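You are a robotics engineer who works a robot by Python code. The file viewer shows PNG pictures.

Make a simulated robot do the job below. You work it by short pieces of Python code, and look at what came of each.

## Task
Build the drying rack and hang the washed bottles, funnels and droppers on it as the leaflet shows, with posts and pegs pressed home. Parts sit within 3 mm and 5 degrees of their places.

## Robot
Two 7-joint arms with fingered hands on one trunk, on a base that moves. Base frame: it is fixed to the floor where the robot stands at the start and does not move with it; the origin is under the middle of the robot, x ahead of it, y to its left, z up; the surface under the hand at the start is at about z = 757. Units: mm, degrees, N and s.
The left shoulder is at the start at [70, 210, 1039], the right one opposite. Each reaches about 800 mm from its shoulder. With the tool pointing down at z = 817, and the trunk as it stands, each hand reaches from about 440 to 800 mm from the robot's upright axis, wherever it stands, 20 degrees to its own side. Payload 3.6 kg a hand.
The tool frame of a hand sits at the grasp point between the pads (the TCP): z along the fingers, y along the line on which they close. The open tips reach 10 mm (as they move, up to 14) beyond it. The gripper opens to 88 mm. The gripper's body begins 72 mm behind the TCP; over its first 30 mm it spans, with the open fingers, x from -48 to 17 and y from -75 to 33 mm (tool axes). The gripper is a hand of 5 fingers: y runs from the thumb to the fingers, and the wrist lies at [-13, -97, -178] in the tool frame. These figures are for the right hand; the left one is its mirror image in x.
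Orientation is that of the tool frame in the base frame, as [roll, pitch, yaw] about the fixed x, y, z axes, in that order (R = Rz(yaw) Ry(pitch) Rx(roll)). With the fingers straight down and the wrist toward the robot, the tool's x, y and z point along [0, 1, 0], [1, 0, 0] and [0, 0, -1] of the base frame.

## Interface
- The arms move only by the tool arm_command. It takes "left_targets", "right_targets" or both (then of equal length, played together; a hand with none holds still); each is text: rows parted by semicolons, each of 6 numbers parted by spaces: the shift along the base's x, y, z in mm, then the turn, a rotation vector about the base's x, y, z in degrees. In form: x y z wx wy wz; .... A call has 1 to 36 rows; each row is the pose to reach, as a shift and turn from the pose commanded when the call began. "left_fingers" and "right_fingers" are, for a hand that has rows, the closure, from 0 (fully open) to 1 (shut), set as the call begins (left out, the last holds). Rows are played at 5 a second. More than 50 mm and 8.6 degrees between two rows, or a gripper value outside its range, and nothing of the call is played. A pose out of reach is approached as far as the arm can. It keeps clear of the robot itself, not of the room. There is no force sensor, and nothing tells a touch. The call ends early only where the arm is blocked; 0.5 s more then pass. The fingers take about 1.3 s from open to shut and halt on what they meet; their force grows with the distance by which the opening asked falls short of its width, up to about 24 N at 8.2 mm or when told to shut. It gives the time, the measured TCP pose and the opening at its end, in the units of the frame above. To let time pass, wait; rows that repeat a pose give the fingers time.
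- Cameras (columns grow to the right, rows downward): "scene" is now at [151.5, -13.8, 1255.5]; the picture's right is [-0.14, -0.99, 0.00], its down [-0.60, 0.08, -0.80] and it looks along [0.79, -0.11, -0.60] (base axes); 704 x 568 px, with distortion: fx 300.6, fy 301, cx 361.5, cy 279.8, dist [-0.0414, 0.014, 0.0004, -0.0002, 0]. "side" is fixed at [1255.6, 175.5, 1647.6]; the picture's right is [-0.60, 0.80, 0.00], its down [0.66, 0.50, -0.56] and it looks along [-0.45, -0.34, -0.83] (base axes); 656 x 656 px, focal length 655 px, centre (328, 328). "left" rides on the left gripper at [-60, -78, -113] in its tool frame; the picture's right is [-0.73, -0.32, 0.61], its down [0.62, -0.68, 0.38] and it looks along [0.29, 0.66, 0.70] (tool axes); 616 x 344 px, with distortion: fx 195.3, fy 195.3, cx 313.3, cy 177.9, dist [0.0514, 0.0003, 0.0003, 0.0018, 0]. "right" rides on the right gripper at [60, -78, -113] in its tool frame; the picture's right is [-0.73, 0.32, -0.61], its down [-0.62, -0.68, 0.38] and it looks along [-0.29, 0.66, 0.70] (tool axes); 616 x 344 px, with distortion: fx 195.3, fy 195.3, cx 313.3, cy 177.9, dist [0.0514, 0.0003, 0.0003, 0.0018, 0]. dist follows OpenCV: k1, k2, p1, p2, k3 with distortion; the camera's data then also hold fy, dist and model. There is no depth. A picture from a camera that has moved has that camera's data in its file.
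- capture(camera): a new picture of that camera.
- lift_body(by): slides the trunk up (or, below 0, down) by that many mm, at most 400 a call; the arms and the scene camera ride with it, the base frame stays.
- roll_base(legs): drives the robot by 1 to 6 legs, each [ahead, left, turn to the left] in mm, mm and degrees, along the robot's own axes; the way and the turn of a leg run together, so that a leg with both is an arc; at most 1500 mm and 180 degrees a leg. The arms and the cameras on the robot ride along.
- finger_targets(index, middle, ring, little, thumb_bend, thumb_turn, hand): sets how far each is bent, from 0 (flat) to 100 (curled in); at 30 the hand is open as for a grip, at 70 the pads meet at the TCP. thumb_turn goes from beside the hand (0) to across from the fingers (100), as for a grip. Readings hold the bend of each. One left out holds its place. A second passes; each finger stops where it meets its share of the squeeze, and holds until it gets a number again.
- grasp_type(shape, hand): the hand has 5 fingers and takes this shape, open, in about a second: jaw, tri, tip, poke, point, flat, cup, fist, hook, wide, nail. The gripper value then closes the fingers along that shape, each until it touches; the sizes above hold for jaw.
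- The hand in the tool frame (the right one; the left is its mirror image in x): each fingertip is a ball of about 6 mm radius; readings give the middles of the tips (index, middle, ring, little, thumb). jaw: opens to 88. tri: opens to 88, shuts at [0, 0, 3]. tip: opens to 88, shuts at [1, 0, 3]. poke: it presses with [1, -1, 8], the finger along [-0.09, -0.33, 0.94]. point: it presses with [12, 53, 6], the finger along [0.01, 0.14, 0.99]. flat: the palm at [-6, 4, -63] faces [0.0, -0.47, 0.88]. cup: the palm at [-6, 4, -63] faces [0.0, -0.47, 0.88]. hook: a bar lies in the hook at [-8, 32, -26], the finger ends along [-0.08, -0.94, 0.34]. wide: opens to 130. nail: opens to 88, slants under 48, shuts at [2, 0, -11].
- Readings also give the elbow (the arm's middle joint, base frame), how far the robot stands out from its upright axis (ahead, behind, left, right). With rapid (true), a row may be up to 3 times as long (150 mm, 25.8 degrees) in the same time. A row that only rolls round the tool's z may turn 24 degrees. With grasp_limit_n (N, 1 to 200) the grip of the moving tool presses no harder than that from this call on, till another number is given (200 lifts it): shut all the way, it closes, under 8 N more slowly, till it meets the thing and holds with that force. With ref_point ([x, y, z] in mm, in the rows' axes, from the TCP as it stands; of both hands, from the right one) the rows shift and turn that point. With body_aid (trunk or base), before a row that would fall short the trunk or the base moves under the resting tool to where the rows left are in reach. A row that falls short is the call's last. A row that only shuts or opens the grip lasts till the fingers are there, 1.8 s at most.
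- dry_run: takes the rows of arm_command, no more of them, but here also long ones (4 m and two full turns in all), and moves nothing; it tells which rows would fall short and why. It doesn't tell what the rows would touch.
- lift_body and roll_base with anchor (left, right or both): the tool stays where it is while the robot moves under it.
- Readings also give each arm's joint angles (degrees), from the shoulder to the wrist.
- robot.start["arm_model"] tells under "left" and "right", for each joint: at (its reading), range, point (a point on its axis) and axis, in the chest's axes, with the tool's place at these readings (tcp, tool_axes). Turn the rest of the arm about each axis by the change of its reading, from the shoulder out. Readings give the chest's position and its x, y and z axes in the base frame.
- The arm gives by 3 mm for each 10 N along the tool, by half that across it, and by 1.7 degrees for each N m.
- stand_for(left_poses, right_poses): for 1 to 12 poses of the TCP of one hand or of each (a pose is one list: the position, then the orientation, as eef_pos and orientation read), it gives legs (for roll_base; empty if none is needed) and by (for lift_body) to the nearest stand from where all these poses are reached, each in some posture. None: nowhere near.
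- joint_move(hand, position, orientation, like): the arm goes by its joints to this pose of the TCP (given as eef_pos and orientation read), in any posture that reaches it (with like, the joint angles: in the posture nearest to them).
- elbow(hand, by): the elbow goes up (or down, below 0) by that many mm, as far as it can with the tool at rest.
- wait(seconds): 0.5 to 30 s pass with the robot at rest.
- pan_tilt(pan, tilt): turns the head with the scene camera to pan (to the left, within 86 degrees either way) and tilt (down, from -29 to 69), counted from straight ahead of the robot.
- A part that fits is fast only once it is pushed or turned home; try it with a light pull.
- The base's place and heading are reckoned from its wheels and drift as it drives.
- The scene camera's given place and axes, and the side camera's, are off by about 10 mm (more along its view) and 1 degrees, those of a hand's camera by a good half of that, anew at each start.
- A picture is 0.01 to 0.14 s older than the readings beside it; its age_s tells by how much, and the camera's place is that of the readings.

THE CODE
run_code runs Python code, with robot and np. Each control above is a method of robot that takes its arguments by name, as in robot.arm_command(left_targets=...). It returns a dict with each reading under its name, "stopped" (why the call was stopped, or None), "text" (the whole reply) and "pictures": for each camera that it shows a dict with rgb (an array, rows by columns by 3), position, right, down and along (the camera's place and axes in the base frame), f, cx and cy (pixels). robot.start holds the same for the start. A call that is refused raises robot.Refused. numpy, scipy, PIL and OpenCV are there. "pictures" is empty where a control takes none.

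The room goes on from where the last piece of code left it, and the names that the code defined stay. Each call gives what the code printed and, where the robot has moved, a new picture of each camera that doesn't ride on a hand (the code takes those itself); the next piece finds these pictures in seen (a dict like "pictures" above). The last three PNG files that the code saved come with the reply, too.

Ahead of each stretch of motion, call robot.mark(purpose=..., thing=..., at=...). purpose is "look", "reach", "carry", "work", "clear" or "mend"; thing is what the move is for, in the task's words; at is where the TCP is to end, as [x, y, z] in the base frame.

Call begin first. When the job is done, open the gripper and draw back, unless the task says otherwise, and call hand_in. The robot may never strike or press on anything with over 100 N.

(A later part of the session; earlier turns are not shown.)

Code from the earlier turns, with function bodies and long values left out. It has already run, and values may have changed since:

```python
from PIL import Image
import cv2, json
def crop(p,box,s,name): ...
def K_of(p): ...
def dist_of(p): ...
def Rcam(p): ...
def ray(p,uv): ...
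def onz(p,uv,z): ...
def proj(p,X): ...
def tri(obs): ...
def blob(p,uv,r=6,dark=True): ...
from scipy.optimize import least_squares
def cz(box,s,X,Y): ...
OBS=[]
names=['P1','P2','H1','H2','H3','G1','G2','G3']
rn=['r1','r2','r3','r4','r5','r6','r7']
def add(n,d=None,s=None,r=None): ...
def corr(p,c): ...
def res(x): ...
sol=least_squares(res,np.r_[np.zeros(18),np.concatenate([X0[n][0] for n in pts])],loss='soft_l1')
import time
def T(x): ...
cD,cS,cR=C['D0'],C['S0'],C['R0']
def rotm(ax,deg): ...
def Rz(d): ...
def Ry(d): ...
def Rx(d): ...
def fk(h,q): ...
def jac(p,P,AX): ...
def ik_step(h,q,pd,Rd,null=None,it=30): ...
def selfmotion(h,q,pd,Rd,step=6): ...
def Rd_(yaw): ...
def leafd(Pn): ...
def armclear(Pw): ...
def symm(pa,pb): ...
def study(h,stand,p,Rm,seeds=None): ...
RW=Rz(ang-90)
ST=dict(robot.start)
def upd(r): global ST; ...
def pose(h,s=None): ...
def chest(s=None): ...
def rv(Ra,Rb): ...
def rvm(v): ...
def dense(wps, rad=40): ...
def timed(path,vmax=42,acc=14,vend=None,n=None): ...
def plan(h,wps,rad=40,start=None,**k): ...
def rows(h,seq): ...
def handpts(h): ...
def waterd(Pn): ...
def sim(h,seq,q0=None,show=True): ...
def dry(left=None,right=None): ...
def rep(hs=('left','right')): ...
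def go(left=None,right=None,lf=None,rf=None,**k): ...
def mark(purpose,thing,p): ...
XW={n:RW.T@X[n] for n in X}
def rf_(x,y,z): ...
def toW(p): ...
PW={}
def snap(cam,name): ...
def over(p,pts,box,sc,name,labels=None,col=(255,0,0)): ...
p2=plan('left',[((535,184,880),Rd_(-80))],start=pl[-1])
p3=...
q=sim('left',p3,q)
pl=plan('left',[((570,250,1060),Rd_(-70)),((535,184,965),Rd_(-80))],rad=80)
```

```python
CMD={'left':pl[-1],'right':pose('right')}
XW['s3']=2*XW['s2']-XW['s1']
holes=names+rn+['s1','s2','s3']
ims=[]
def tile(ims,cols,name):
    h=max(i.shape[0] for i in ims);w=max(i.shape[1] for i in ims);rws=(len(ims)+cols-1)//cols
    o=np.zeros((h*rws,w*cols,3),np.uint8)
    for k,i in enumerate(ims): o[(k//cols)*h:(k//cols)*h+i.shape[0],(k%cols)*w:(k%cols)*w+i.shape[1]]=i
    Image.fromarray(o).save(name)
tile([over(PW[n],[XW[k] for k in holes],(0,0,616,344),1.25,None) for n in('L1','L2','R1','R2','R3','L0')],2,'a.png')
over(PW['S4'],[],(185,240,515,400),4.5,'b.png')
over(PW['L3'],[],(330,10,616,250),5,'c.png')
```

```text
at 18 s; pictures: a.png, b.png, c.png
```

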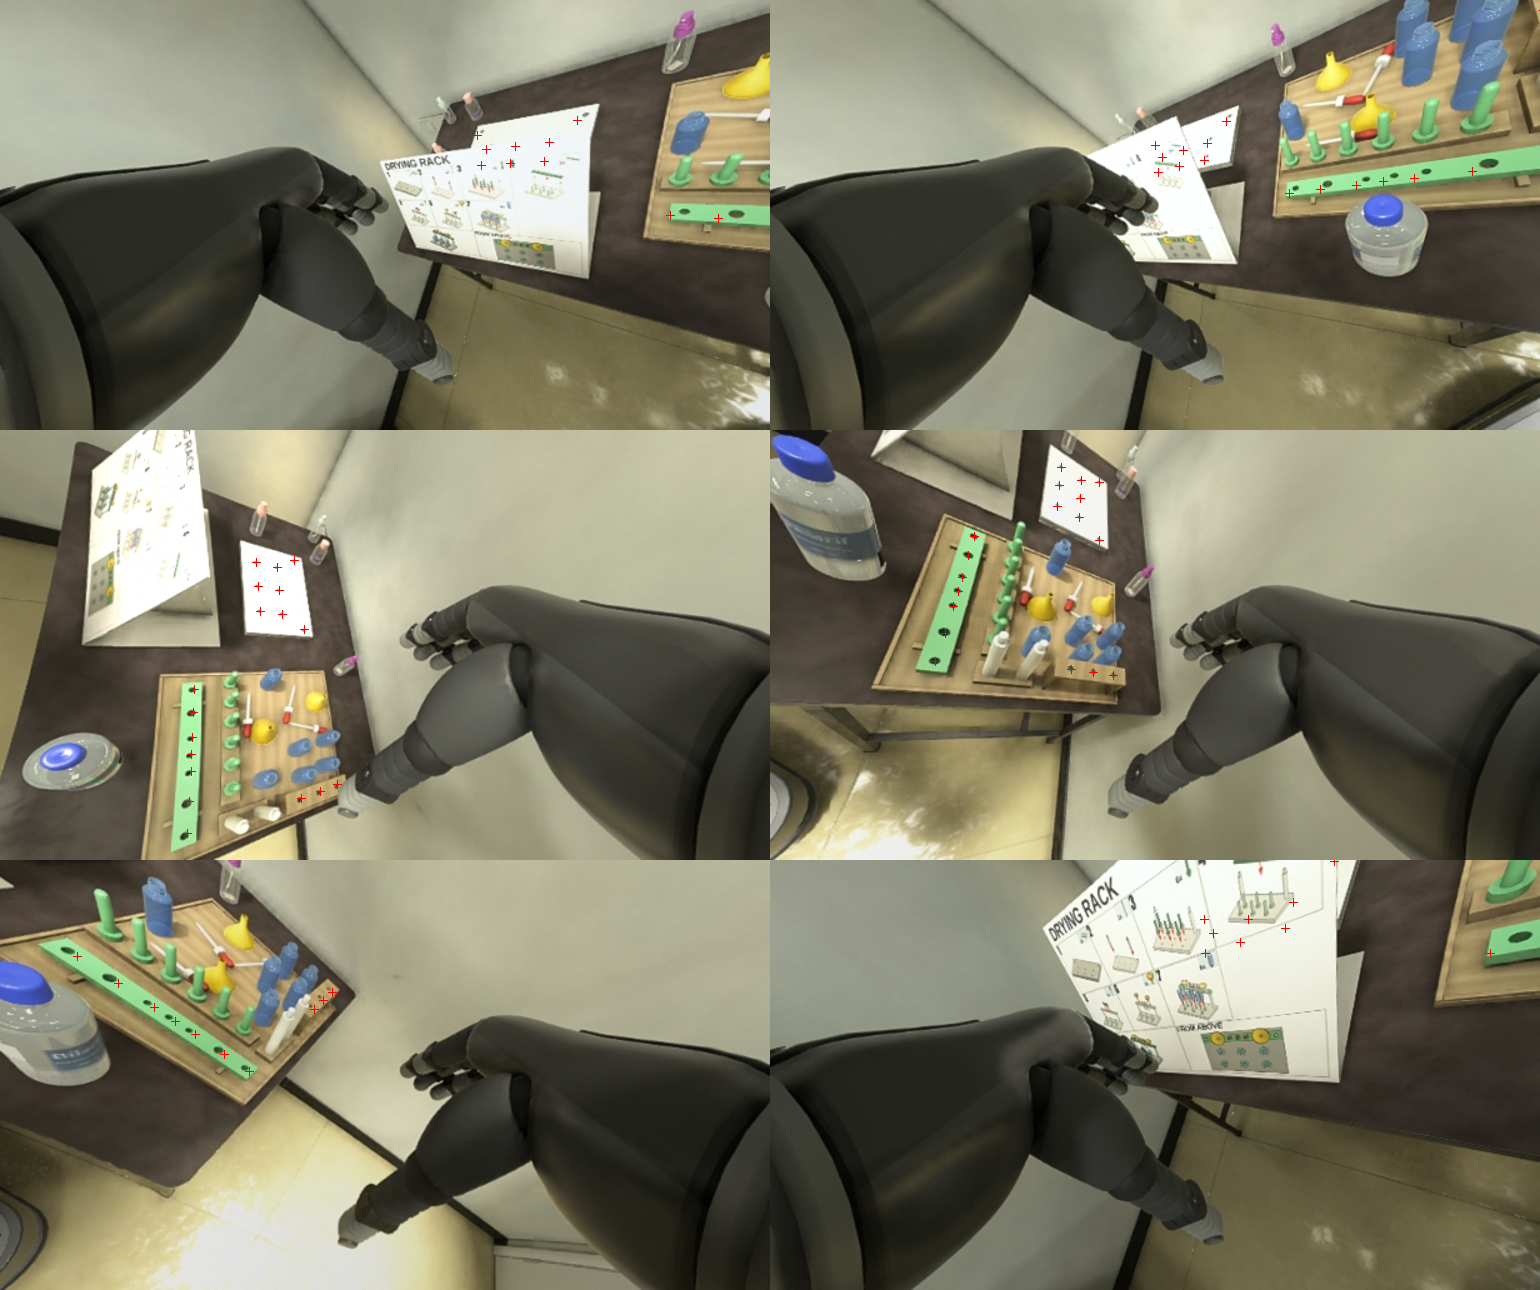

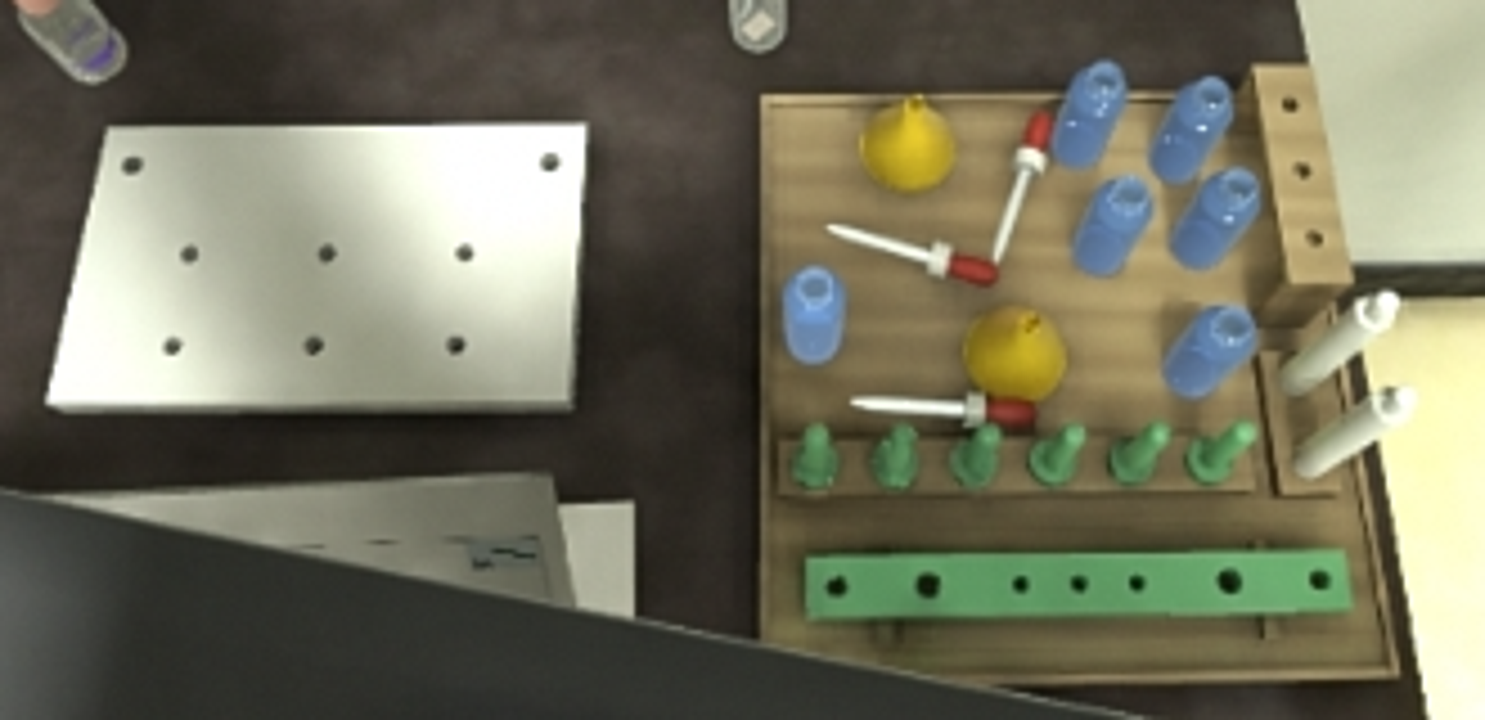

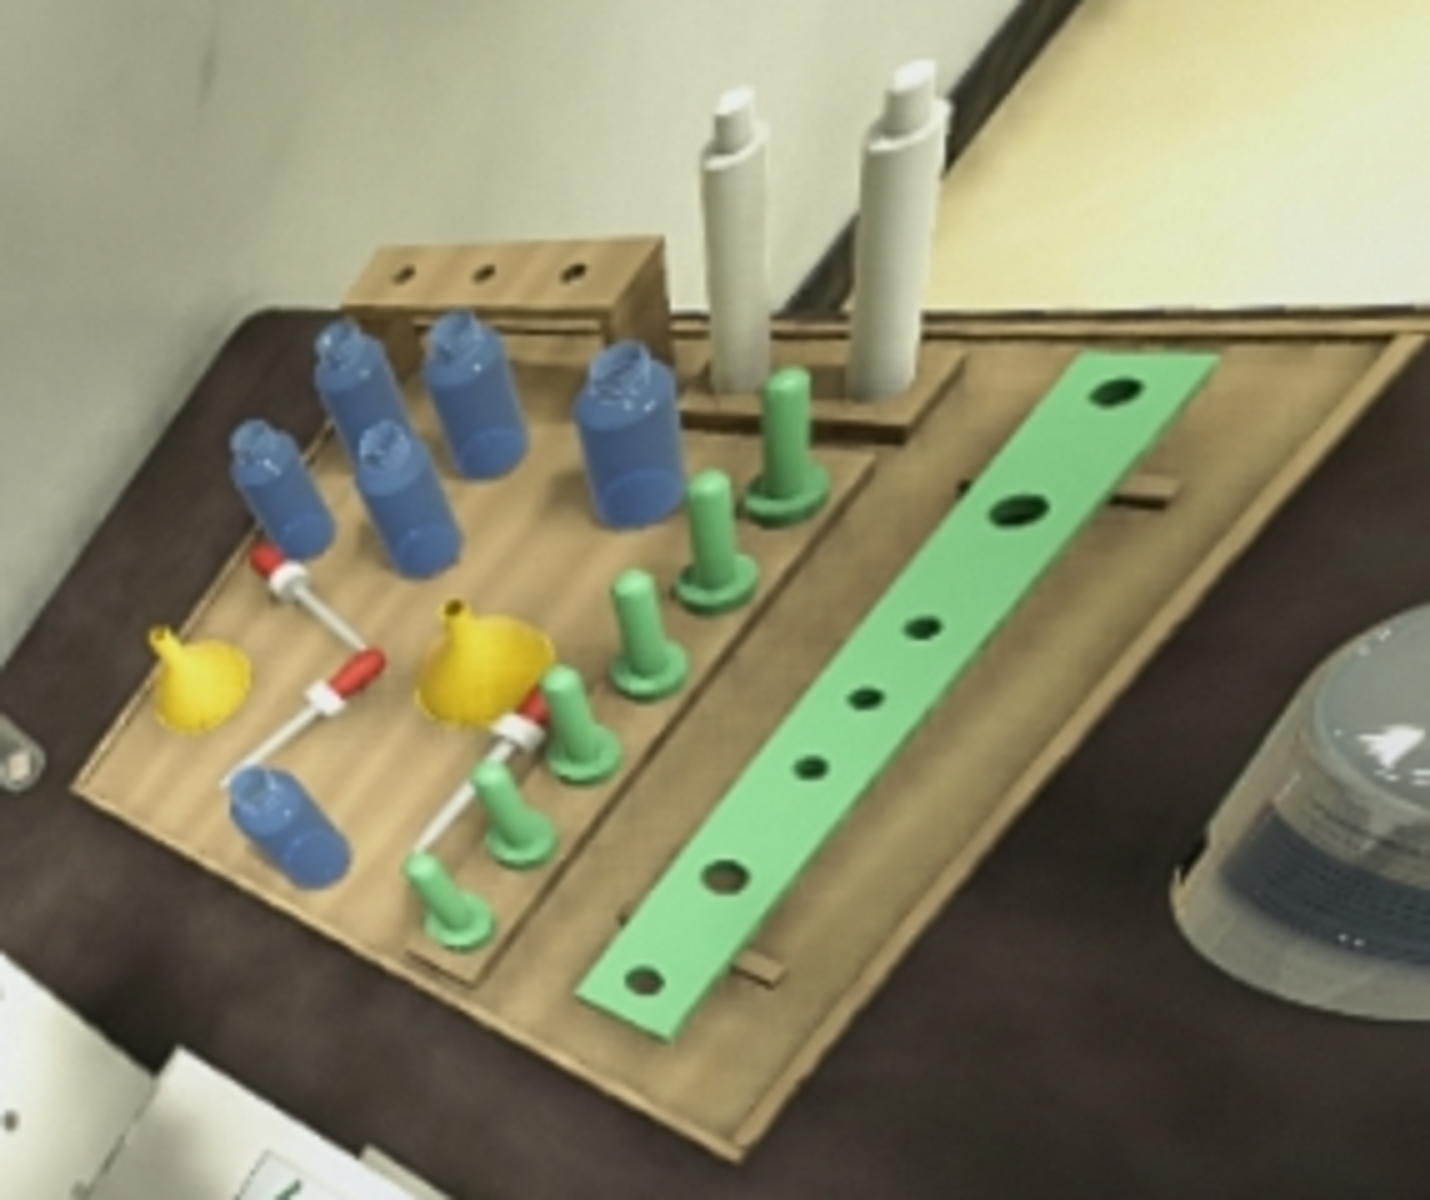

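```python
from scipy import ndimage as ndi
def holefit(p,uv,R_=12,ch=1):
    g=p['rgb'][:,:,ch].astype(np.float32);H,Wd=g.shape;s=4
    uv=np.array(uv,float);x0,y0=int(round(uv[0]))-R_,int(round(uv[1]))-R_
    w=cv2.getRectSubPix(g,(2*R_+1,2*R_+1),(float(x0+R_),float(y0+R_)));w=cv2.resize(w,None,fx=s,fy=s,interpolation=cv2.INTER_CUBIC)
    yy,xx=np.mgrid[:w.shape[0],:w.shape[1]];cx,cy=(uv[0]-x0+.5)*s-.5,(uv[1]-y0+.5)*s-.5
    near=np.hypot(xx-cx,yy-cy)<2.2*s;i=np.argmin(np.where(near,w,999));iy,ix=np.unravel_index(i,w.shape);lo=w[iy,ix]
    bg=np.percentile(w[np.hypot(xx-cx,yy-cy)<R_*s*0.8],75)
    for it in range(2):
        lab,_=ndi.label(w<lo+0.62*(bg-lo));m=ndi.binary_fill_holes(lab==lab[iy,ix])
        ring=ndi.binary_dilation(m,iterations=2*s)&~ndi.binary_dilation(m,iterations=s);bg=np.median(w[ring])
    c=np.array([xx[m].mean(),yy[m].mean()]);return np.array([x0,y0])+(c+.5)/s-.5,m.sum()/s/s
OB=[] # pic, point, uv, sigma
for a,b,uv in OBS:
    if b in holes and a!='D0' and b[0]=='r': uv=holefit(PW[a],uv)[0]
    if b=='p1' and a=='R0': continue
    OB.append((a,b,np.array(uv),0.25 if b in holes else 0.7))
def ob(pic,box,sc,d,sg=0.7):
    for n,xy in d.items():
        uv=cz(box,sc,*xy)
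        if n in holes and n[0]!='s':
            u2,A=holefit(PW[pic],uv,R_=14 if pic[0] in 'LR' else 7)
            if np.linalg.norm(u2-uv)>2: print('far',pic,n,uv,u2,A);u2=uv
            OB.append((pic,n,u2,0.25))
        else: OB.append((pic,n,uv,sg))
ob('S4',(185,240),4.5,dict(P2=(132,165),P1=(549,162),H3=(189,254),H2=(327,253),H1=(464,253),G3=(172,346),G2=(314,345),G1=(456,345),r7=(837,586),r6=(928,585),r5=(1020,583),r4=(1078,583),r3=(1137,582),r2=(1230,581),r1=(1320,580),s1=(1290,105),s2=(1302,171),s3=(1315,238),t2=(761,95),t4=(1399,677),b6=(814,288),b1=(1233,325),b4=(1130,194),b2=(1239,188),b3=(1212,95),b5=(1106,79),f1=(1029,322),d1c=(975,409),d2c=(939,258),d3c=(1031,158),d1tip=(850,403),d2tip=(826,228),d2b=(998,274),d1b=(1036,412)))
ob('L3',(330,10),5,dict(r1=(1116,392),r2=(1019,510),r3=(923,628),r4=(866,698),r5=(812,768),r6=(726,877),r7=(645,981),s1=(404,273),s2=(484,273),s3=(574,272),t1=(738,1162),t2=(72,790),f1=(455,607),f2=(160,634),p1=(915,72),p2=(736,98),k1=(790,386),k2=(710,489),k3=(632,587),k4=(560,682),k5=(490,775),k6=(420,866),b1=(621,360),b2=(456,328),b3=(336,337),b4=(380,438),b5=(251,436),d2c=(324,698),d3c=(288,580),d2b=(383,655)))
ob('L3',(0,0),2,dict(P1=(657,417),H1=(664,467),P2=(557,559),H3=(596,567),G3=(618,603)))
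ob('L4',(0,0),2,dict(P1=(791,604),s1=(1088,179),s2=(1177,182),t2=(823,466),f2=(904,397),f1=(1210,432),b6=(1061,565),b4=(1122,301),b5=(981,281),b3=(1049,220),b2=(1176,222),d2c=(1033,447),d3c=(978,358),d2tip=(948,495),d1tip=(1163,599),d2b=(1083,426)))
ob('R4',(0,0),2,dict(s1=(356,281),s2=(319,305),s3=(278,335),t3=(405,311),f2=(104,104),b1=(114,323),b4=(160,223),b5=(241,181),b3=(304,236),b2=(256,275),p1=(76,411),p2=(181,350),d3c=(196,219),d3tip=(71,230),d2b=(66,233)))
ob('L5',(0,0),2.5,dict(r1=(1215,543),r2=(1314,659),r3=(1463,831),t4=(1272,433),p1=(972,514),p2=(858,568),k1=(1107,703),b1=(957,735),b2=(797,746),b3=(712,793)))
ob('S3',(130,330),4,dict(H3=(182,405),H2=(315,369),r7=(812,510),r6=(886,483),r5=(961,458),r4=(1006,443),r3=(1051,427),r2=(1121,402),r1=(1187,380),s1=(1049,47),s2=(1070,85),s3=(1093,126),t2=(669,157),t1=(768,630),t4=(1274,441),f1=(910,243),f2=(787,118)))
ob('L1',(0,0),1.25,dict(r7=(684,211),r6=(736,214),P1=(586,114),t1=(644,239)),1.0)
ob('L2',(0,0),1.25,dict(r7=(525,188),r6=(557,184),r5=(596,179),r4=(624,175),r3=(657,171),r2=(718,163),t1=(503,217),f2=(561,53)),1.0)
ob('R3',(0,0),1.25,dict(r7=(68,90),r6=(109,117),r5=(147,142),r4=(168,157),r3=(189,170),r2=(218,190),r1=(245,208)))
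for pic in('R1','R2'):
    cp=corr(PW[pic],sol.x[12:18])
    for n in names+rn:
        uv=proj(cp,XW[n])[0];u2,A=holefit(PW[pic],uv,R_=9)
        if np.linalg.norm(u2-uv)<3 and A<80: OB.append((pic,n,u2,0.3))
STAND={n:('A' if n[1:] in('0','1','2') else 'B' if n[1:]=='3' else 'C') for n in PW}
def stand_tf(p,t,ctr):
    Rr=Rz(t[2]);q=dict(p);q['position']=Rr@(p['position']-ctr)+ctr+[t[0],t[1],0]
    for k in('right','down','along'): q[k]=Rr@p[k]
    return q
CAMS=['left','right','scene','side'];SIG={'left':[4,4,6,.5,.5,.5],'right':[4,4,6,.5,.5,.5],'scene':[7,7,12,.8,.8,.8],'side':[20,20,20,2,2,2]}
def fproj(p,Xs):
    c=(np.atleast_2d(Xs)-p['position'])@np.array([p['right'],p['down'],p['along']]).T;x=c[:,0]/c[:,2];y=c[:,1]/c[:,2];k=dist_of(p);r2=x*x+y*y
    f=1+k[0]*r2+k[1]*r2*r2
    return np.c_[p['f']*(x*f+2*k[2]*x*y+k[3]*(r2+2*x*x))+p['cx'],p.get('fy',p['f'])*(y*f+k[2]*(r2+2*y*y)+2*k[3]*x*y)+p['cy']]
def bundle(OB,Xinit,extra=None,pn=(0.7,0.15),verbose=True):
    pics=sorted(set(o[0] for o in OB));pts=sorted(set(o[1] for o in OB));pi={n:i for i,n in enumerate(pts)}
    grp={a:([pi[o[1]] for o in OB if o[0]==a],np.array([o[2] for o in OB if o[0]==a]),np.array([o[3] for o in OB if o[0]==a])) for a in pics}
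    n0=30;n1=n0+6*len(pics)
    def cams(x):
        o={}
        for i,a in enumerate(pics):
            p=PW[a];k=CAMS.index(p['cam']);p=corr(p,x[6*k:6*k+6]+x[n0+6*i:n0+6*i+6]);s=STAND.get(a,'C')
            if p['cam']!='side' and s!='C': p=stand_tf(p,x[24:27] if s=='A' else x[27:30],np.array([0,0,0.]) if s=='A' else np.array([-35,515,0.]))
            o[a]=p
        return o
    def res(x):
        Cc=cams(x);Xs=x[n1:].reshape(-1,3);Xd=dict(zip(pts,Xs));r=[]
        for a in pics: i,uv,sg=grp[a];r.append(((fproj(Cc[a],Xs[i])-uv)/sg[:,None]).ravel())
        r+=[x[6*k:6*k+6]/SIG[c] for k,c in enumerate(CAMS)];r.append(x[24:30]/[15,15,1.5,6,6,.6])
        r.append(x[n0:n1]/np.concatenate([[pn[0]]*3+[pn[1]]*3 if PW[a]['cam']!='side' else [.01]*3+[.001]*3 for a in pics]))
        for g_,s_ in((names,.1),(rn,.1),(['k%d'%i for i in range(1,7)],.2),(['t1','t2','t3','t4'],.4),(['b%d'%i for i in range(1,7)],.2),(['f1','f2'],.2),(['p1','p2'],.2),(['s1','s2','s3'],.2)):
            z=np.array([Xd[n][2] for n in g_]);r.append((z-z.mean())/s_)
        r.append([(np.linalg.norm(Xd['P1']-Xd['P2'])-np.linalg.norm(Xd['r1']-Xd['r7']))/0.2])
        if extra: r.append(extra(x,Xd))
        return np.concatenate(r)
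    so=least_squares(res,np.r_[np.zeros(n1),np.concatenate([Xinit[n] for n in pts])],loss='soft_l1',max_nfev=25)
    x=so.x;Xd=dict(zip(pts,x[n1:].reshape(-1,3)));Cc=cams(x)
    sd=np.sqrt(np.diag(np.linalg.inv(so.jac.T@so.jac)))
    if verbose:
        with np.printoptions(precision=2):
            for k,c in enumerate(CAMS): print(c,x[6*k:6*k+6],'+-',sd[6*k:6*k+6])
            print('stands',x[24:30])
            for j,a in enumerate(pics):
                i,uv,sg=grp[a];e=fproj(Cc[a],x[n1:].reshape(-1,3)[i])-uv;print(a,len(i),'rms %.2f'%np.sqrt((e**2).mean()),x[n0+6*j:n0+6*j+6],[pts[i[k]] for k in np.where(np.abs(e).max(1)>1.5)[0]])
    return {c:x[6*k:6*k+6] for k,c in enumerate(CAMS)},Xd,Cc
t0=time.time();MC,XM,CC=bundle(OB,XW);print(time.time()-t0)
print({n:tuple(np.round(XM[n],1).tolist()) for n in XM});print(np.linalg.norm(XM['P1']-XM['P2']))
```

```text
left [-0.09 -0.01  0.18 -0.01  1.01 -0.2 ] +- [2.54 2.44 3.25 0.24 0.3  0.23]
right [ 0.02  0.04  0.11  0.3  -0.48  0.13] +- [2.33 2.29 3.14 0.21 0.22 0.21]
scene [ 0.03 -0.03 -0.04 -0.35 -0.2   0.32] +- [3.02 3.02 3.03 0.2  0.24 0.21]
side [ 0.01 -0.01 -0.02 -0.29 -0.52 -0.63] +- [5.44 4.2  4.85 0.17 0.25 0.24]
stands [-0.03  0.03  0.43  0.03 -0.02 -0.08]
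D0 44 rms 0.23 [-0.  0. -0.  0.  0. -0.] []
L1 4 rms 0.97 [-0.01  0.01  0.01  0.06  0.08 -0.06] ['P1', 't1']
L2 8 rms 1.35 [-0.01  0.03  0.02  0.22  0.15 -0.15] ['r7', 'r4', 'r3', 'r2', 't1']
L3 35 rms 1.41 [ 0.01  0.02  0.05  0.12  0.04 -0.11] ['p1', 'p2', 'd3c', 'P1', 'H1', 'P2', 'H3', 'G3']
L4 16 rms 1.20 [-0.02 -0.02  0.03 -0.13  0.26  0.06] ['P1', 'b6', 'b4', 'd1tip', 'd2b']
L5 10 rms 3.69 [-0.05 -0.05  0.08 -0.29  0.37  0.07] ['r1', 'r2', 'r3', 'p1', 'p2', 'k1', 'b1', 'b2', 'b3']
R0 38 rms 1.09 [-0.    0.    0.07  0.12 -0.08  0.04] ['P2', 'r2', 'p2', 's1', 's2', 'd3c']
R1 15 rms 0.26 [-0.   -0.02  0.01 -0.19 -0.   -0.1 ] []
R2 15 rms 0.40 [-0.02  0.01 -0.03  0.02  0.26 -0.  ] []
R3 7 rms 0.42 [ 0.02  0.02  0.02  0.13 -0.2   0.06] []
R4 15 rms 2.51 [ 0.04  0.03  0.04  0.19 -0.42  0.11] ['s2', 's3', 'b1', 'b4', 'b5', 'b3', 'b2', 'p1', 'p2', 'd2b']
S0 43 rms 0.53 [ 0.01 -0.   -0.02  0.04 -0.05  0.1 ] ['P2']
S3 17 rms 0.41 [ 0.01 -0.01 -0.   -0.17 -0.06  0.13] []
S4 34 rms 0.58 [ 0.01 -0.02 -0.02 -0.19 -0.07  0.06] []
19.205342292785645
{'G1': (564.7, 643.3, 776.2), 'G2': (564.7, 723.8, 776.2), 'G3': (564.6, 804.3, 776.2), 'H1': (619.9, 643.2, 776.2), 'H2': (620.0, 723.8, 776.2), 'H3': (620.0, 804.6, 776.2), 'P1': (677.1, 598.0, 776.2), 'P2': (677.1, 850.2, 776.4), 'b1': (549.9, 229.1, 852.8), 'b2': (627.2, 215.0, 853.3), 'b3': (682.6, 222.2, 853.1), 'b4': (623.4, 273.4, 853.0), 'b5': (692.1, 280.2, 853.2), 'b6': (572.4, 441.7, 853.0), 'd1b': (524.3, 319.9, 776.9), 'd1c': (526.9, 354.1, 776.7), 'd1tip': (532.1, 420.7, 772.8), 'd2b': (605.2, 334.7, 774.6), 'd2c': (614.6, 369.4, 777.1), 'd2tip': (636.3, 432.8, 773.5), 'd3c': (677.5, 312.3, 775.1), 'd3tip': (614.0, 336.9, 772.4), 'f1': (561.0, 328.1, 822.0), 'f2': (692.1, 383.1, 821.4), 'k1': (495.6, 230.3, 845.7), 'k2':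 (495.7, 272.8, 845.6), 'k3': (495.6, 315.4, 845.6), 'k4': (495.6, 357.4, 845.6), 'k5': (495.4, 399.3, 845.6), 'k6': (495.4, 441.7, 845.6), 'p1': (499.0, 176.2, 909.0), 'p2': (541.0, 175.4, 911.8), 'r1': (432.6, 179.9, 784.2), 'r2': (432.4, 227.1, 784.2), 'r3': (432.4, 275.6, 784.2), 'r4': (432.3, 306.0, 784.2), 'r5': (432.2, 336.6, 784.2), 'r6': (432.0, 384.9, 784.2), 'r7': (432.0, 432.1, 784.2), 's1': (681.9, 175.3, 839.2), 's2': (642.0, 174.9, 839.2), 's3': (602.0, 174.6, 839.1), 't1': (384.9, 471.0, 768.6), 't2': (727.5, 473.3, 768.3), 't3': (727.8, 140.0, 768.2), 't4': (385.4, 140.9, 768.5)}
252.239053865698
at 18 s; pictures: none, as the robot has not moved
```

```python
class Sol: pass
def gn(res,x0,it=8,hub=2.0,eps=1e-3,nrob=None):
    x=np.array(x0,float)
    for k in range(it):
        r=res(x);J=np.empty((len(r),len(x)))
        for i in range(len(x)):
            y=x.copy();y[i]+=eps;J[:,i]=(res(y)-r)/eps
        dx=np.zeros(len(x))
        for j in range(6):
            rr=r+J@dx;w=np.ones(len(r)) if (k==0 and j==0) else 1/np.sqrt(1+(rr/hub)**2)**1
            if nrob is not None: w[nrob:]=1
            dx=-np.linalg.solve((J*w[:,None]).T@J+1e-9*np.eye(len(x)),(J*w[:,None]).T@r)
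        x+=dx
        if np.abs(dx).max()<0.01: break
    s=Sol();s.x=x;s.jac=J*np.sqrt(w)[:,None];s.fun=res(x);return s
_ls=least_squares
least_squares=lambda res,x0,**k: gn(res,x0,it=6)
t0=time.time();MC,XM,CC=bundle(OB,XW);print(time.time()-t0)
print({n:tuple(np.round(XM[n],1).tolist()) for n in XM});print(np.linalg.norm(XM['P1']-XM['P2']))
```

```text
left [-2.48  2.38  7.07  0.28  0.31  0.24] +- [1.79 1.52 2.31 0.15 0.15 0.15]
right [ 1.99  2.73  4.93 -0.37  0.17  0.03] +- [1.75 1.67 2.45 0.14 0.13 0.15]
scene [ 3.76 -4.55 -2.08 -0.21  0.28  0.62] +- [1.7  2.23 2.28 0.13 0.17 0.16]
side [ 7.67 -5.04  1.95 -0.03 -0.28 -0.34] +- [3.52 3.24 3.25 0.13 0.17 0.17]
stands [-0.73  4.52  0.18  2.13  0.75 -0.06]
D0 44 rms 0.26 [ 0. -0.  0. -0. -0. -0.] []
L1 4 rms 0.52 [-0.05  0.02  0.09 -0.    0.05 -0.02] []
L2 8 rms 0.29 [ 0.28 -0.13  0.15  0.02 -0.04  0.05] []
L3 35 rms 0.23 [-0.06  0.33  0.05  0.05 -0.13  0.08] []
L4 16 rms 0.61 [-0.05  0.21  0.27 -0.04  0.11 -0.12] ['d2b']
L5 10 rms 0.46 [-0.2  -0.37 -0.5  -0.    0.03  0.02] []
R0 38 rms 0.74 [-0.15 -0.08  0.32 -0.03  0.07  0.01] ['P2']
R1 15 rms 0.08 [-0.12  0.    0.52 -0.02 -0.05  0.06] []
R2 15 rms 0.09 [-0.2   0.18 -0.57 -0.03  0.06 -0.08] []
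R3 7 rms 0.05 [ 0.13  0.17 -0.    0.06 -0.03  0.01] []
R4 15 rms 0.77 [ 0.42 -0.19 -0.22 -0.01 -0.03  0.  ] ['d2b']
S0 43 rms 0.42 [-0.07 -0.1  -0.14  0.    0.04 -0.02] ['P2']
S3 17 rms 0.16 [ 0.03  0.08  0.31 -0.04 -0.05  0.03] []
S4 34 rms 0.25 [ 0.08 -0.03 -0.17  0.03  0.03  0.02] []
4.7375218868255615
{'G1': (560.9, 644.8, 782.2), 'G2': (560.4, 724.5, 782.2), 'G3': (559.7, 804.2, 782.2), 'H1': (615.7, 645.2, 782.2), 'H2': (615.2, 725.0, 782.2), 'H3': (614.6, 804.9, 782.2), 'P1': (672.7, 600.9, 782.2), 'P2': (670.9, 850.3, 782.3), 'b1': (549.1, 234.1, 857.1), 'b2': (625.7, 221.4, 857.1), 'b3': (679.6, 229.3, 857.2), 'b4': (620.8, 279.5, 857.1), 'b5': (688.6, 287.0, 857.2), 'b6': (569.9, 445.8, 857.1), 'd1b': (523.4, 324.5, 782.1), 'd1c': (525.6, 358.2, 781.9), 'd1tip': (530.1, 424.8, 778.2), 'd2b': (603.3, 339.5, 779.4), 'd2c': (612.4, 373.4, 782.6), 'd2tip': (633.5, 437.3, 778.9), 'd3c': (674.9, 317.8, 780.3), 'd3tip': (611.7, 342.2, 778.0), 'f1': (559.9, 332.4, 826.6), 'f2': (689.1, 387.7, 826.5), 'k1': (495.5, 234.9, 850.0), 'k2': (495.0, 277.5, 850.0), 'k3': (494.8, 319.6, 850.0), 'k4': (494.5, 361.1, 850.0), 'k5': (494.1, 402.6, 850.0), 'k6': (494.0, 444.6, 850.0), 'p1': (496.0, 180.7, 914.6), 'p2': (540.9, 181.2, 914.6), 'r1': (433.4, 185.1, 789.1), 'r2': (432.9, 231.9, 789.1), 'r3': (432.5, 279.9, 789.1), 'r4': (432.3, 309.9, 789.1), 'r5': (432.0, 339.8, 789.1), 'r6': (431.4, 387.6, 789.1), 'r7': (431.0, 434.5, 789.1), 's1': (680.4, 182.5, 843.3), 's2': (640.7, 182.0, 843.3), 's3': (600.9, 181.8, 843.3), 't1': (383.6, 472.9, 773.4), 't2': (722.8, 477.3, 773.3), 't3': (725.3, 148.6, 773.3), 't4': (387.2, 145.3, 773.5)}
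249.40604576474007
at 18 s; pictures: none, as the robot has not moved
```

```python
def cam(n): return corr(PW[n],MC[PW[n]['cam']])
def zoom(p,box,sc):
    im=Image.fromarray(p['rgb']).crop(box);return np.array(im.resize((int(im.width*sc),int(im.height*sc)),Image.BICUBIC))
def dots(im,p,Xs,box,sc,col=(255,0,0),r=0):
    for uv in fproj(p,Xs):
        x,y=(uv-box[:2]+0.5)*sc-0.5
        if abs(x)<5000 and abs(y)<5000: cv2.circle(im,(int(round(x)),int(round(y))),r,col,-1)
def ballpts(p,c,r,n=60):
    d=c-p['position'];d/=np.linalg.norm(d);e1=np.cross(d,[0.3,0.2,1]);e1/=np.linalg.norm(e1);e2=np.cross(d,e1);t=np.linspace(0,2*np.pi,n)[:,None]
    return c+r*(np.cos(t)*e1+np.sin(t)*e2)
ims=[]
for n,box in(('L4',(265,130,325,200)),('L4',(320,255,380,325)),('L5',(270,145,330,215)),('R4',(305,135,365,205)),('R4',(255,255,315,325))):
    p=cam(n);im=zoom(p,box,8);tp,tR=p['tool']
    for t in p['tips']:
        dots(im,p,ballpts(p,tp+tR@t,6),box,8,r=1);dots(im,PW[n],ballpts(p,tp+tR@t,6,20),box,8,(0,255,0),r=1)
    ims.append(im)
tile(ims,3,'a.png')
```

```text
at 18 s; pictures: a.png
```

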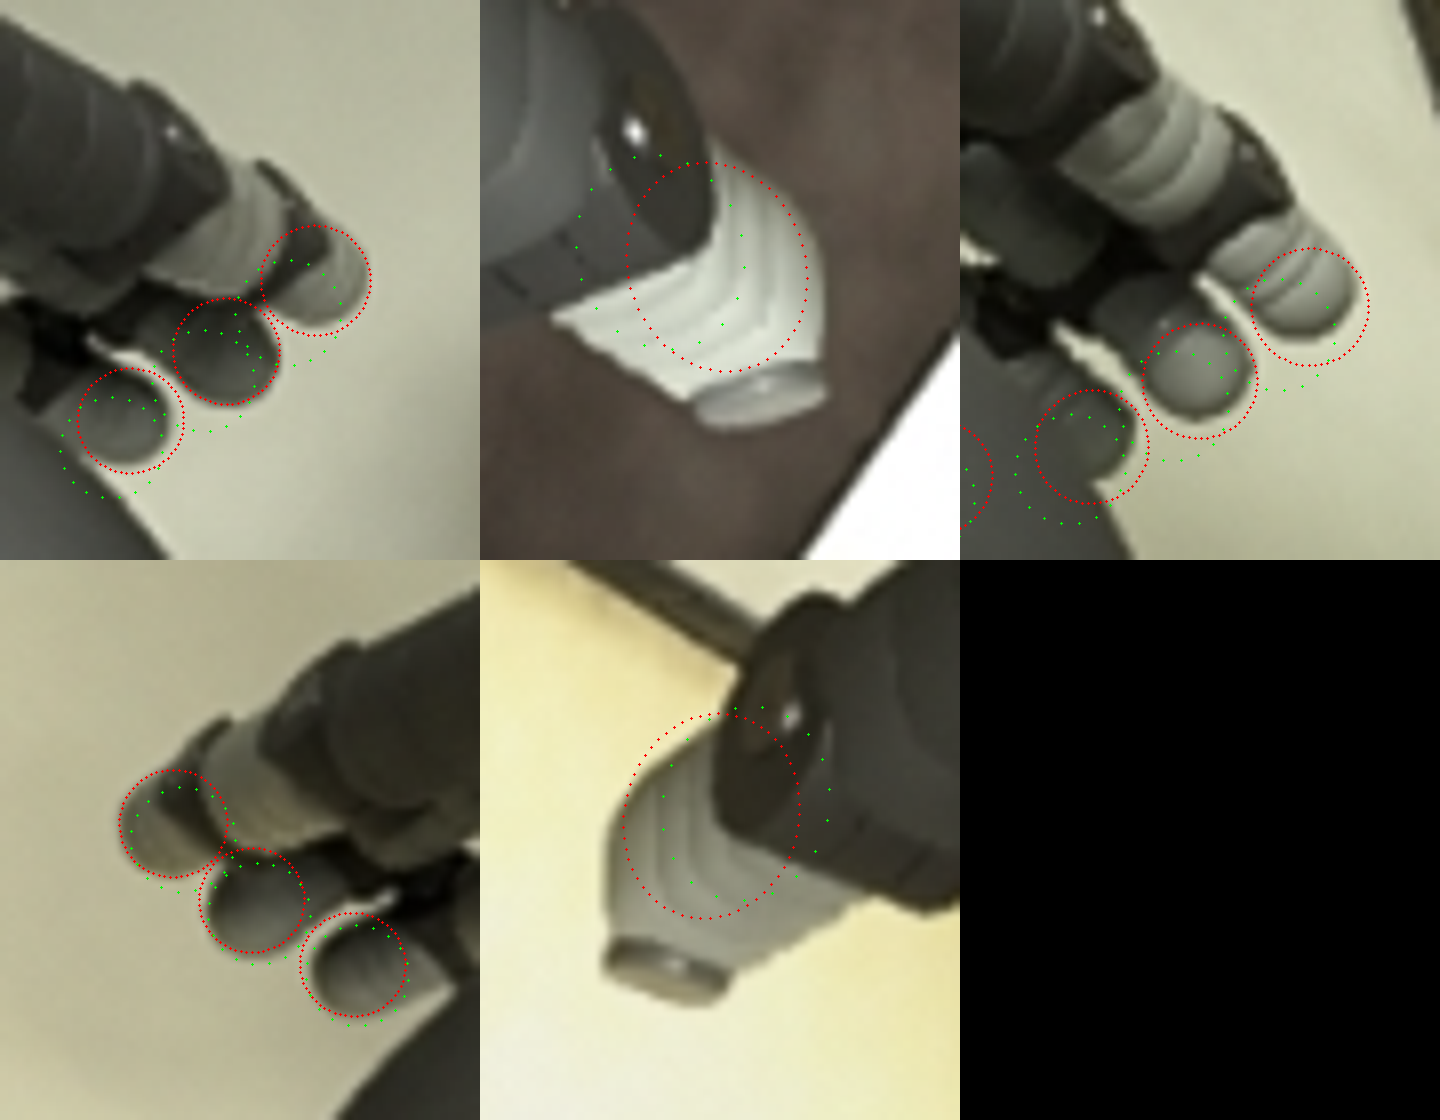

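```python
TIPOBS=[('L4',(-5,49.3,1.9),cz((265,130),8,320,273)),('L4',(9,50.3,2.7),cz((265,130),8,227,351)),('L4',(22.7,50.1,-.1),cz((265,130),8,121,415)),
('R4',(5,49.3,1.9),cz((305,135),8,172,274)),('R4',(-9,50.3,2.7),cz((305,135),8,254,347)),('R4',(-22.7,50.1,-.1),cz((305,135),8,362,410)),
('L5',(-5,29.5,3.5),cz((270,145),8,343,287)),('L5',(9,30.2,2.7),cz((270,145),8,238,369))]
def tipres(x,Xd):
    r=[]
    for n,t,uv in TIPOBS:
        k=CAMS.index(PW[n]['cam']);p=corr(PW[n],x[6*k:6*k+6]);r.append((fproj(p,p['tool'][0]+p['tool'][1]@np.array(t))[0]-uv)/0.7)
    return np.concatenate(r)
OB=[o for o in OB if not(o[1]=='P2' and o[0] in('R0','S0')) and o[1] not in('d2b','d1b')]
MC,XM,CC=bundle(OB,XM,tipres,verbose=False)
with np.printoptions(precision=2): print(MC, tipres(np.concatenate([MC[c] for c in CAMS]),None)*.7)
print({n:tuple(np.round(XM[n],1).tolist()) for n in XM});print(np.linalg.norm(XM['P1']-XM['P2']))
def frame(a):
    a=a/np.linalg.norm(a);e1=np.cross([0.05,1,0.02],a) if abs(a[1])<0.8 else np.cross([1,0,0.02],a);e1/=np.linalg.norm(e1);return e1,np.cross(a,e1),a
def contour(p,c,a,parts):
    # parts: ('s',z0,r0,z1,r1,n[,side]) silhouette of a cone piece; ('c',z,r,ph0,ph1,n) arc, angle from the direction to the camera
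    e1,e2,a=frame(a);v=p['position']-c;vz=v@a;vr=v-vz*a;D=np.linalg.norm(vr);f1=vr/D;f2=np.cross(a,f1);Xs=[];Ts=[]
    for t in parts:
        if t[0]=='s':
            z=np.linspace(t[1],t[3],t[5]);r=np.linspace(t[2],t[4],t[5]);k=(t[4]-t[2])/(t[3]-t[1])
            ph=np.arccos(np.clip((r+k*(vz-z))/D,-1,1))
            for sg in ((1,-1) if len(t)<7 else (t[6],)):
                d=np.cos(ph)[:,None]*f1+sg*np.sin(ph)[:,None]*f2;Xs.append(c+z[:,None]*a+r[:,None]*d);Ts.append(a+k*d)
        else:
            ph=np.radians(np.linspace(t[3],t[4],t[5]));d=np.cos(ph)[:,None]*f1+np.sin(ph)[:,None]*f2;Xs.append(c+t[1]*a+t[2]*d);Ts.append(np.cross(a,d))
    Xs=np.concatenate(Xs);Ts=np.concatenate(Ts);uv=fproj(p,Xs);t=fproj(p,Xs+0.05*Ts)-uv;t/=np.linalg.norm(t,axis=1,keepdims=True)
    return uv,np.c_[-t[:,1],t[:,0]]
def edges(p,uv,nn,w=3.,chan=None):
    im=p['rgb'].astype(np.float32)
    if chan is not None: im=(im@np.array(chan,np.float32))[:,:,None]
    s=np.arange(-w-1,w+1.01,0.25);tt=np.c_[nn[:,1],-nn[:,0]];pr=0
    for o in(-.7,0,.7):
        Pp=uv[:,None,:]+s[None,:,None]*nn[:,None,:]+o*tt[:,None,:]
        pr=pr+np.stack([ndi.map_coordinates(im[:,:,k],[Pp[...,1],Pp[...,0]],order=1,mode='nearest') for k in range(im.shape[2])],-1)/3
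    g=np.linalg.norm(ndi.gaussian_filter1d(pr,2.0,axis=1,order=1),axis=2)*4;sc=g*np.exp(-0.5*(s/(w*0.9))**2);sc[:,:3]=0;sc[:,-3:]=0
    i=sc.argmax(1);j=np.arange(len(i))
    for _ in range(3): i=np.clip(i+np.sign(g[j,i+1]-g[j,i-1]).astype(int)*(np.maximum(g[j,i+1],g[j,i-1])>g[j,i]),1,len(s)-2)
    a,b,c=g[j,i-1],g[j,i],g[j,i+1];d=s[i]+0.25*np.clip(0.5*(a-c)/(a-2*b+c-1e-9),-1,1)
    ok=(b>4)&(b>=np.maximum(a,c))&(uv[:,0]>2)&(uv[:,0]<im.shape[1]-3)&(uv[:,1]>2)&(uv[:,1]<im.shape[0]-3)
    return uv+d[:,None]*nn,ok*np.minimum(1,b/12)
def sorfit(model,x0,sig,ws=(4,2.5,1.5),chan=None,show=None,sc=6,pad=12):
    # model(x) -> list of (cam, c, a, parts)
    x0=np.array(x0,float);x=x0.copy();sig=np.array(sig,float)
    for w in ws:
        E=[]
        for p,c,a,parts in model(x):
            uv,nn=contour(p,c,a,parts);e,ok=edges(p,uv,nn,w,chan);E.append((e,ok))
        def res(x):
            r=[]
            for (p,c,a,parts),(e,ok) in zip(model(x),E):
                uv,nn=contour(p,c,a,parts);r.append(((uv-e)*nn).sum(1)*ok/0.35)
            return np.concatenate(r+[(x-x0)/sig])
        n=sum(len(e[0]) for e in E);so=gn(res,x,it=4,hub=1.5,nrob=n);x=so.x
    r=so.fun[:n]*0.35;sd=np.sqrt(np.diag(np.linalg.inv(so.jac.T@so.jac)))
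    with np.printoptions(precision=2): print('fit',x,'+-',sd,'med res %.2f'%np.median(np.abs(r)),'inl %.2f'%np.mean(np.abs(r)<.6))
    ims=[]
    for (p,c,a,parts),(e,ok) in zip(model(x),E):
        uv,nn=contour(p,c,a,parts);lo=np.floor(uv.min(0)-pad).astype(int);hi=np.ceil(uv.max(0)+pad).astype(int);box=(lo[0],lo[1],hi[0],hi[1]);im=zoom(p,box,sc)
        for u in uv: cv2.circle(im,tuple(int(round(v)) for v in (u-lo+.5)*sc-.5),1,(255,0,0),-1)
        ims.append(im)
    if show: tile(ims,min(len(ims),4),show)
    return x,ims
def axis(tx,ty): return np.array([np.tan(np.radians(tx)),np.tan(np.radians(ty)),1])
POST={}
for n,out in(('p2','a.png'),('p1','b.png')):
    cs=[CC[k] for k in('L5','L3','R4','D0','S4','R0','R2')]
    def model(x): return [(p,x[:3],axis(x[3],x[4]),[('s',-122,x[5],-20,x[5],18),('s',-10,x[6],-3,x[6],3)]) for p in cs]
    POST[n],_=sorfit(model,np.r_[XM[n],0,0,10,5.5],[3,3,.01,2,2,1,1],show=out,sc=4)
```

```text
{'left': array([-2.17,  3.11,  7.32,  0.31,  0.37,  0.3 ]), 'right': array([ 1.27,  2.55,  5.28, -0.49,  0.1 ,  0.07]), 'scene': array([ 4.28, -3.34, -1.96, -0.3 ,  0.38,  0.67]), 'side': array([10.09, -4.4 ,  1.97, -0.03, -0.16, -0.28])} [-0.93 -0.35 -0.05 -0.55  0.75 -0.29  0.33 -0.42  0.61 -0.12 -0.58  0.24  0.18  1.33  0.38  0.39]
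{'G1': (560.5, 645.3, 782.1), 'G2': (559.9, 725.0, 782.1), 'G3': (559.0, 804.7, 782.2), 'H1': (615.3, 645.8, 782.2), 'H2': (614.6, 725.6, 782.1), 'H3': (613.9, 805.5, 782.1), 'P1': (672.3, 601.5, 782.2), 'P2': (670.1, 850.8, 782.2), 'b1': (549.6, 234.4, 856.7), 'b2': (626.1, 221.8, 856.7), 'b3': (680.0, 229.9, 856.8), 'b4': (621.2, 279.8, 856.8), 'b5': (688.9, 287.5, 856.8), 'b6': (569.8, 446.2, 856.8), 'd1c': (525.8, 358.5, 781.5), 'd1tip': (530.1, 425.2, 778.0), 'd2c': (612.5, 373.9, 782.4), 'd2tip': (633.5, 437.9, 778.8), 'd3c': (675.3, 318.3, 779.9), 'd3tip': (612.3, 342.6, 777.5), 'f1': (560.1, 332.8, 826.2), 'f2': (689.4, 388.3, 826.2), 'k1': (495.9, 235.1, 849.5), 'k2': (495.3, 277.7, 849.5), 'k3': (495.0, 319.8, 849.5), 'k4': (494.7, 361.3, 849.5), 'k5': (494.1, 402.9, 849.5), 'k6': (494.0, 444.8, 849.5), 'p1': (496.6, 181.0, 914.1), 'p2': (541.3, 181.5, 914.1), 'r1': (434.0, 185.2, 788.5), 'r2': (433.4, 232.1, 788.5), 'r3': (432.9, 280.0, 788.5), 'r4': (432.6, 310.0, 788.5), 'r5': (432.3, 339.9, 788.5), 'r6': (431.6, 387.7, 788.5), 'r7': (431.1, 434.6, 788.5), 's1': (680.9, 183.1, 843.0), 's2': (641.1, 182.5, 843.0), 's3': (601.5, 182.2, 843.0), 't1': (383.6, 472.9, 773.1), 't2': (722.8, 478.1, 773.0), 't3': (726.0, 149.3, 773.0), 't4': (387.9, 145.3, 773.1)}
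249.3147440081928
fit [541.61 181.46 914.12  -0.04   0.06   9.02   5.16] +- [0.07 0.08 0.01 0.06 0.07 0.03 0.07] med res 0.22 inl 0.83
fit [496.84 181.01 914.12   0.07  -0.06   9.06   4.99] +- [0.06 0.11 0.01 0.05 0.09 0.03 0.07] med res 0.16 inl 0.89
at 18 s; pictures: a.png, b.png
```

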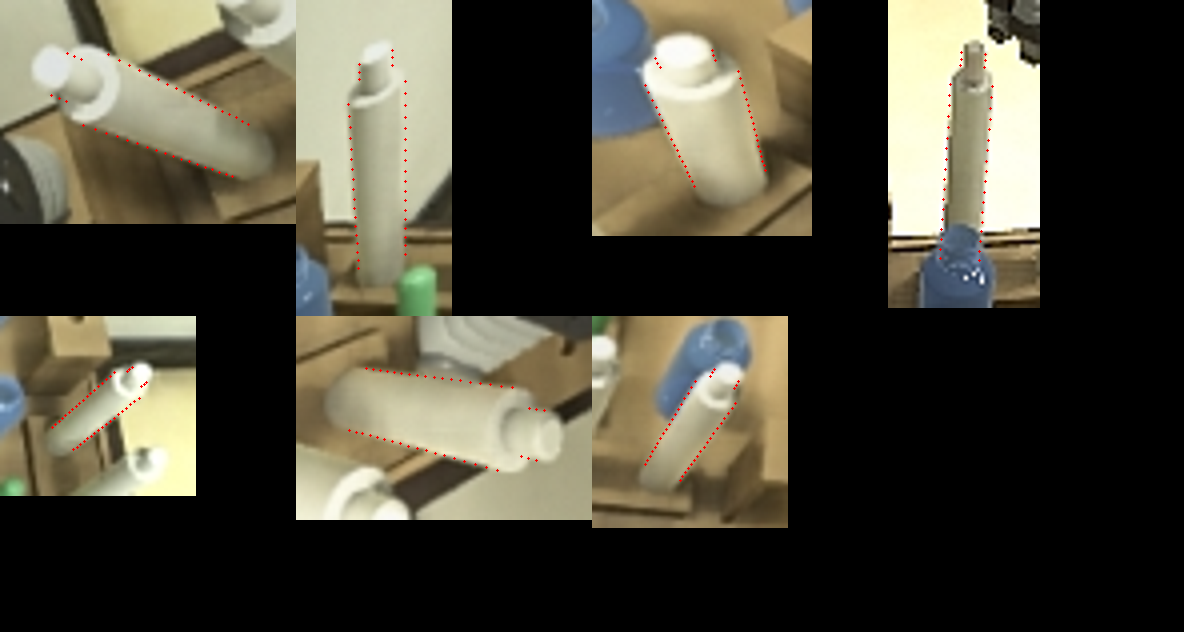

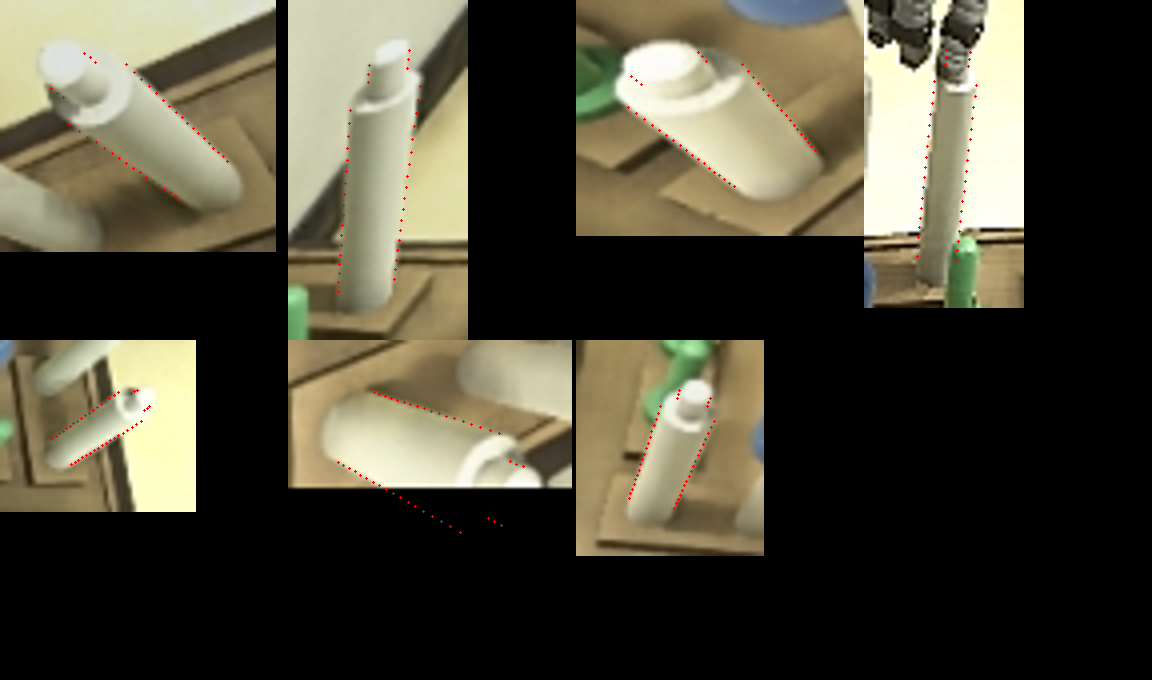

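```python
cs=[CC[k] for k in('L5','L3','D0')]
def model(x): return [(p,np.r_[POST['p1'][:2],0],axis(0,0),[('c',x[0],9,-70,70,9),('c',x[1],4.6,110,250,7)]) for p in cs[:2]]
sorfit(model,[782,914],[5,3],show='b.png')
def rows(h,seq):
    p0,R0_=CMD[h];o=[];last=np.zeros(3)
    for p,Rm in seq:
        w=rv(R0_,Rm);n=np.linalg.norm(w)
        if n>90:
            w2=w*(n-360)/n
            if np.linalg.norm(w2-last)<np.linalg.norm(w-last): w=w2
        last=w;o.append(' '.join('%.2f'%x for x in np.r_[RW@(p-p0),RW@w]))
    return '; '.join(o)
def plan(h,wps,rad=40,start=None,**k): return timed(dense([start or CMD[h]]+list(wps),rad),**k)
LOG=[]
def rep(hs=('left','right')):
    for h in hs:
        p,Rm=pose(h);c,Rc=chest();pf,Rf,_,_=fk(h,ST[h+'_joint angles'])
        print(h,p,'err',p-CMD[h][0],rv(CMD[h][1],Rm),'open',ST[h+'_opening'],'q',np.round(ST[h+'_joint angles']).astype(int),'elbow',(RW.T@np.array(ST[h+'_elbow'])).round().astype(int),'leaf %.0f'%armclear(fk(h,ST[h+'_joint angles'])[2]@Rc.T+c))
    print('t',ST['time'],'chest z',chest()[0][2].round(),'stopped',ST['stopped'])
def go(left=None,right=None,lf=None,rf=None,**k):
    n=max(len(left or []),len(right or []))
    if left: k['left_targets']=rows('left',left+[left[-1]]*(n-len(left)))
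    if right: k['right_targets']=rows('right',right+[right[-1]]*(n-len(right)))
    if lf is not None: k['left_fingers']=lf
    if rf is not None: k['right_fingers']=rf
    r=upd(robot.arm_command(**k))
    for h,s in(('left',left),('right',right)):
        if s: CMD[h]=s[-1];LOG.append((h,CMD[h],pose(h),list(ST[h+'_joint angles'])))
    rep([h for h,s in(('left',left),('right',right)) if s])
    if r['stopped']: print(r['text'])
    return r
Rg=Rd_(-80);tgt=np.r_[POST['p2'][:2],878]-Rg@np.array([2,1,0])
go(left=plan('left',[(np.r_[tgt[:2],935],Rg),(tgt,Rg)],rad=15,vmax=25))
snap('left','L6');snap('right','R6')
p=cam('L6');tp,tR=p['tool']
def model(x): return [(p,x[:3],axis(0,0),[('s',-122,9,-50,9,18),('s',-30,9,-18,9,4,1)])]
x,ims=sorfit(model,POST['p2'][:3],[2,2,.01],show='a.png',sc=7,pad=40);print(tR.T@(x-tp))
```

```text
fit [782.72 914.07] +- [0.4  0.22] med res 0.34 inl 0.66
left [541.2 182.3 877.5] err [ 1.7  0.2 -0.5] [0.1 0.1 0.1] open 48.1 q [ 50  -5 -96  74  38 -44  23] elbow [ 540  565 1132] leaf 83
t 19.7 chest z 1327.0 stopped None
fit [541.89 182.29 914.12] +- [0.35 0.33 0.01] med res 0.08 inl 1.00
[  0.6   0.1 -36.6]
at 20 s; pictures: scene, side, b.png, a.png
```

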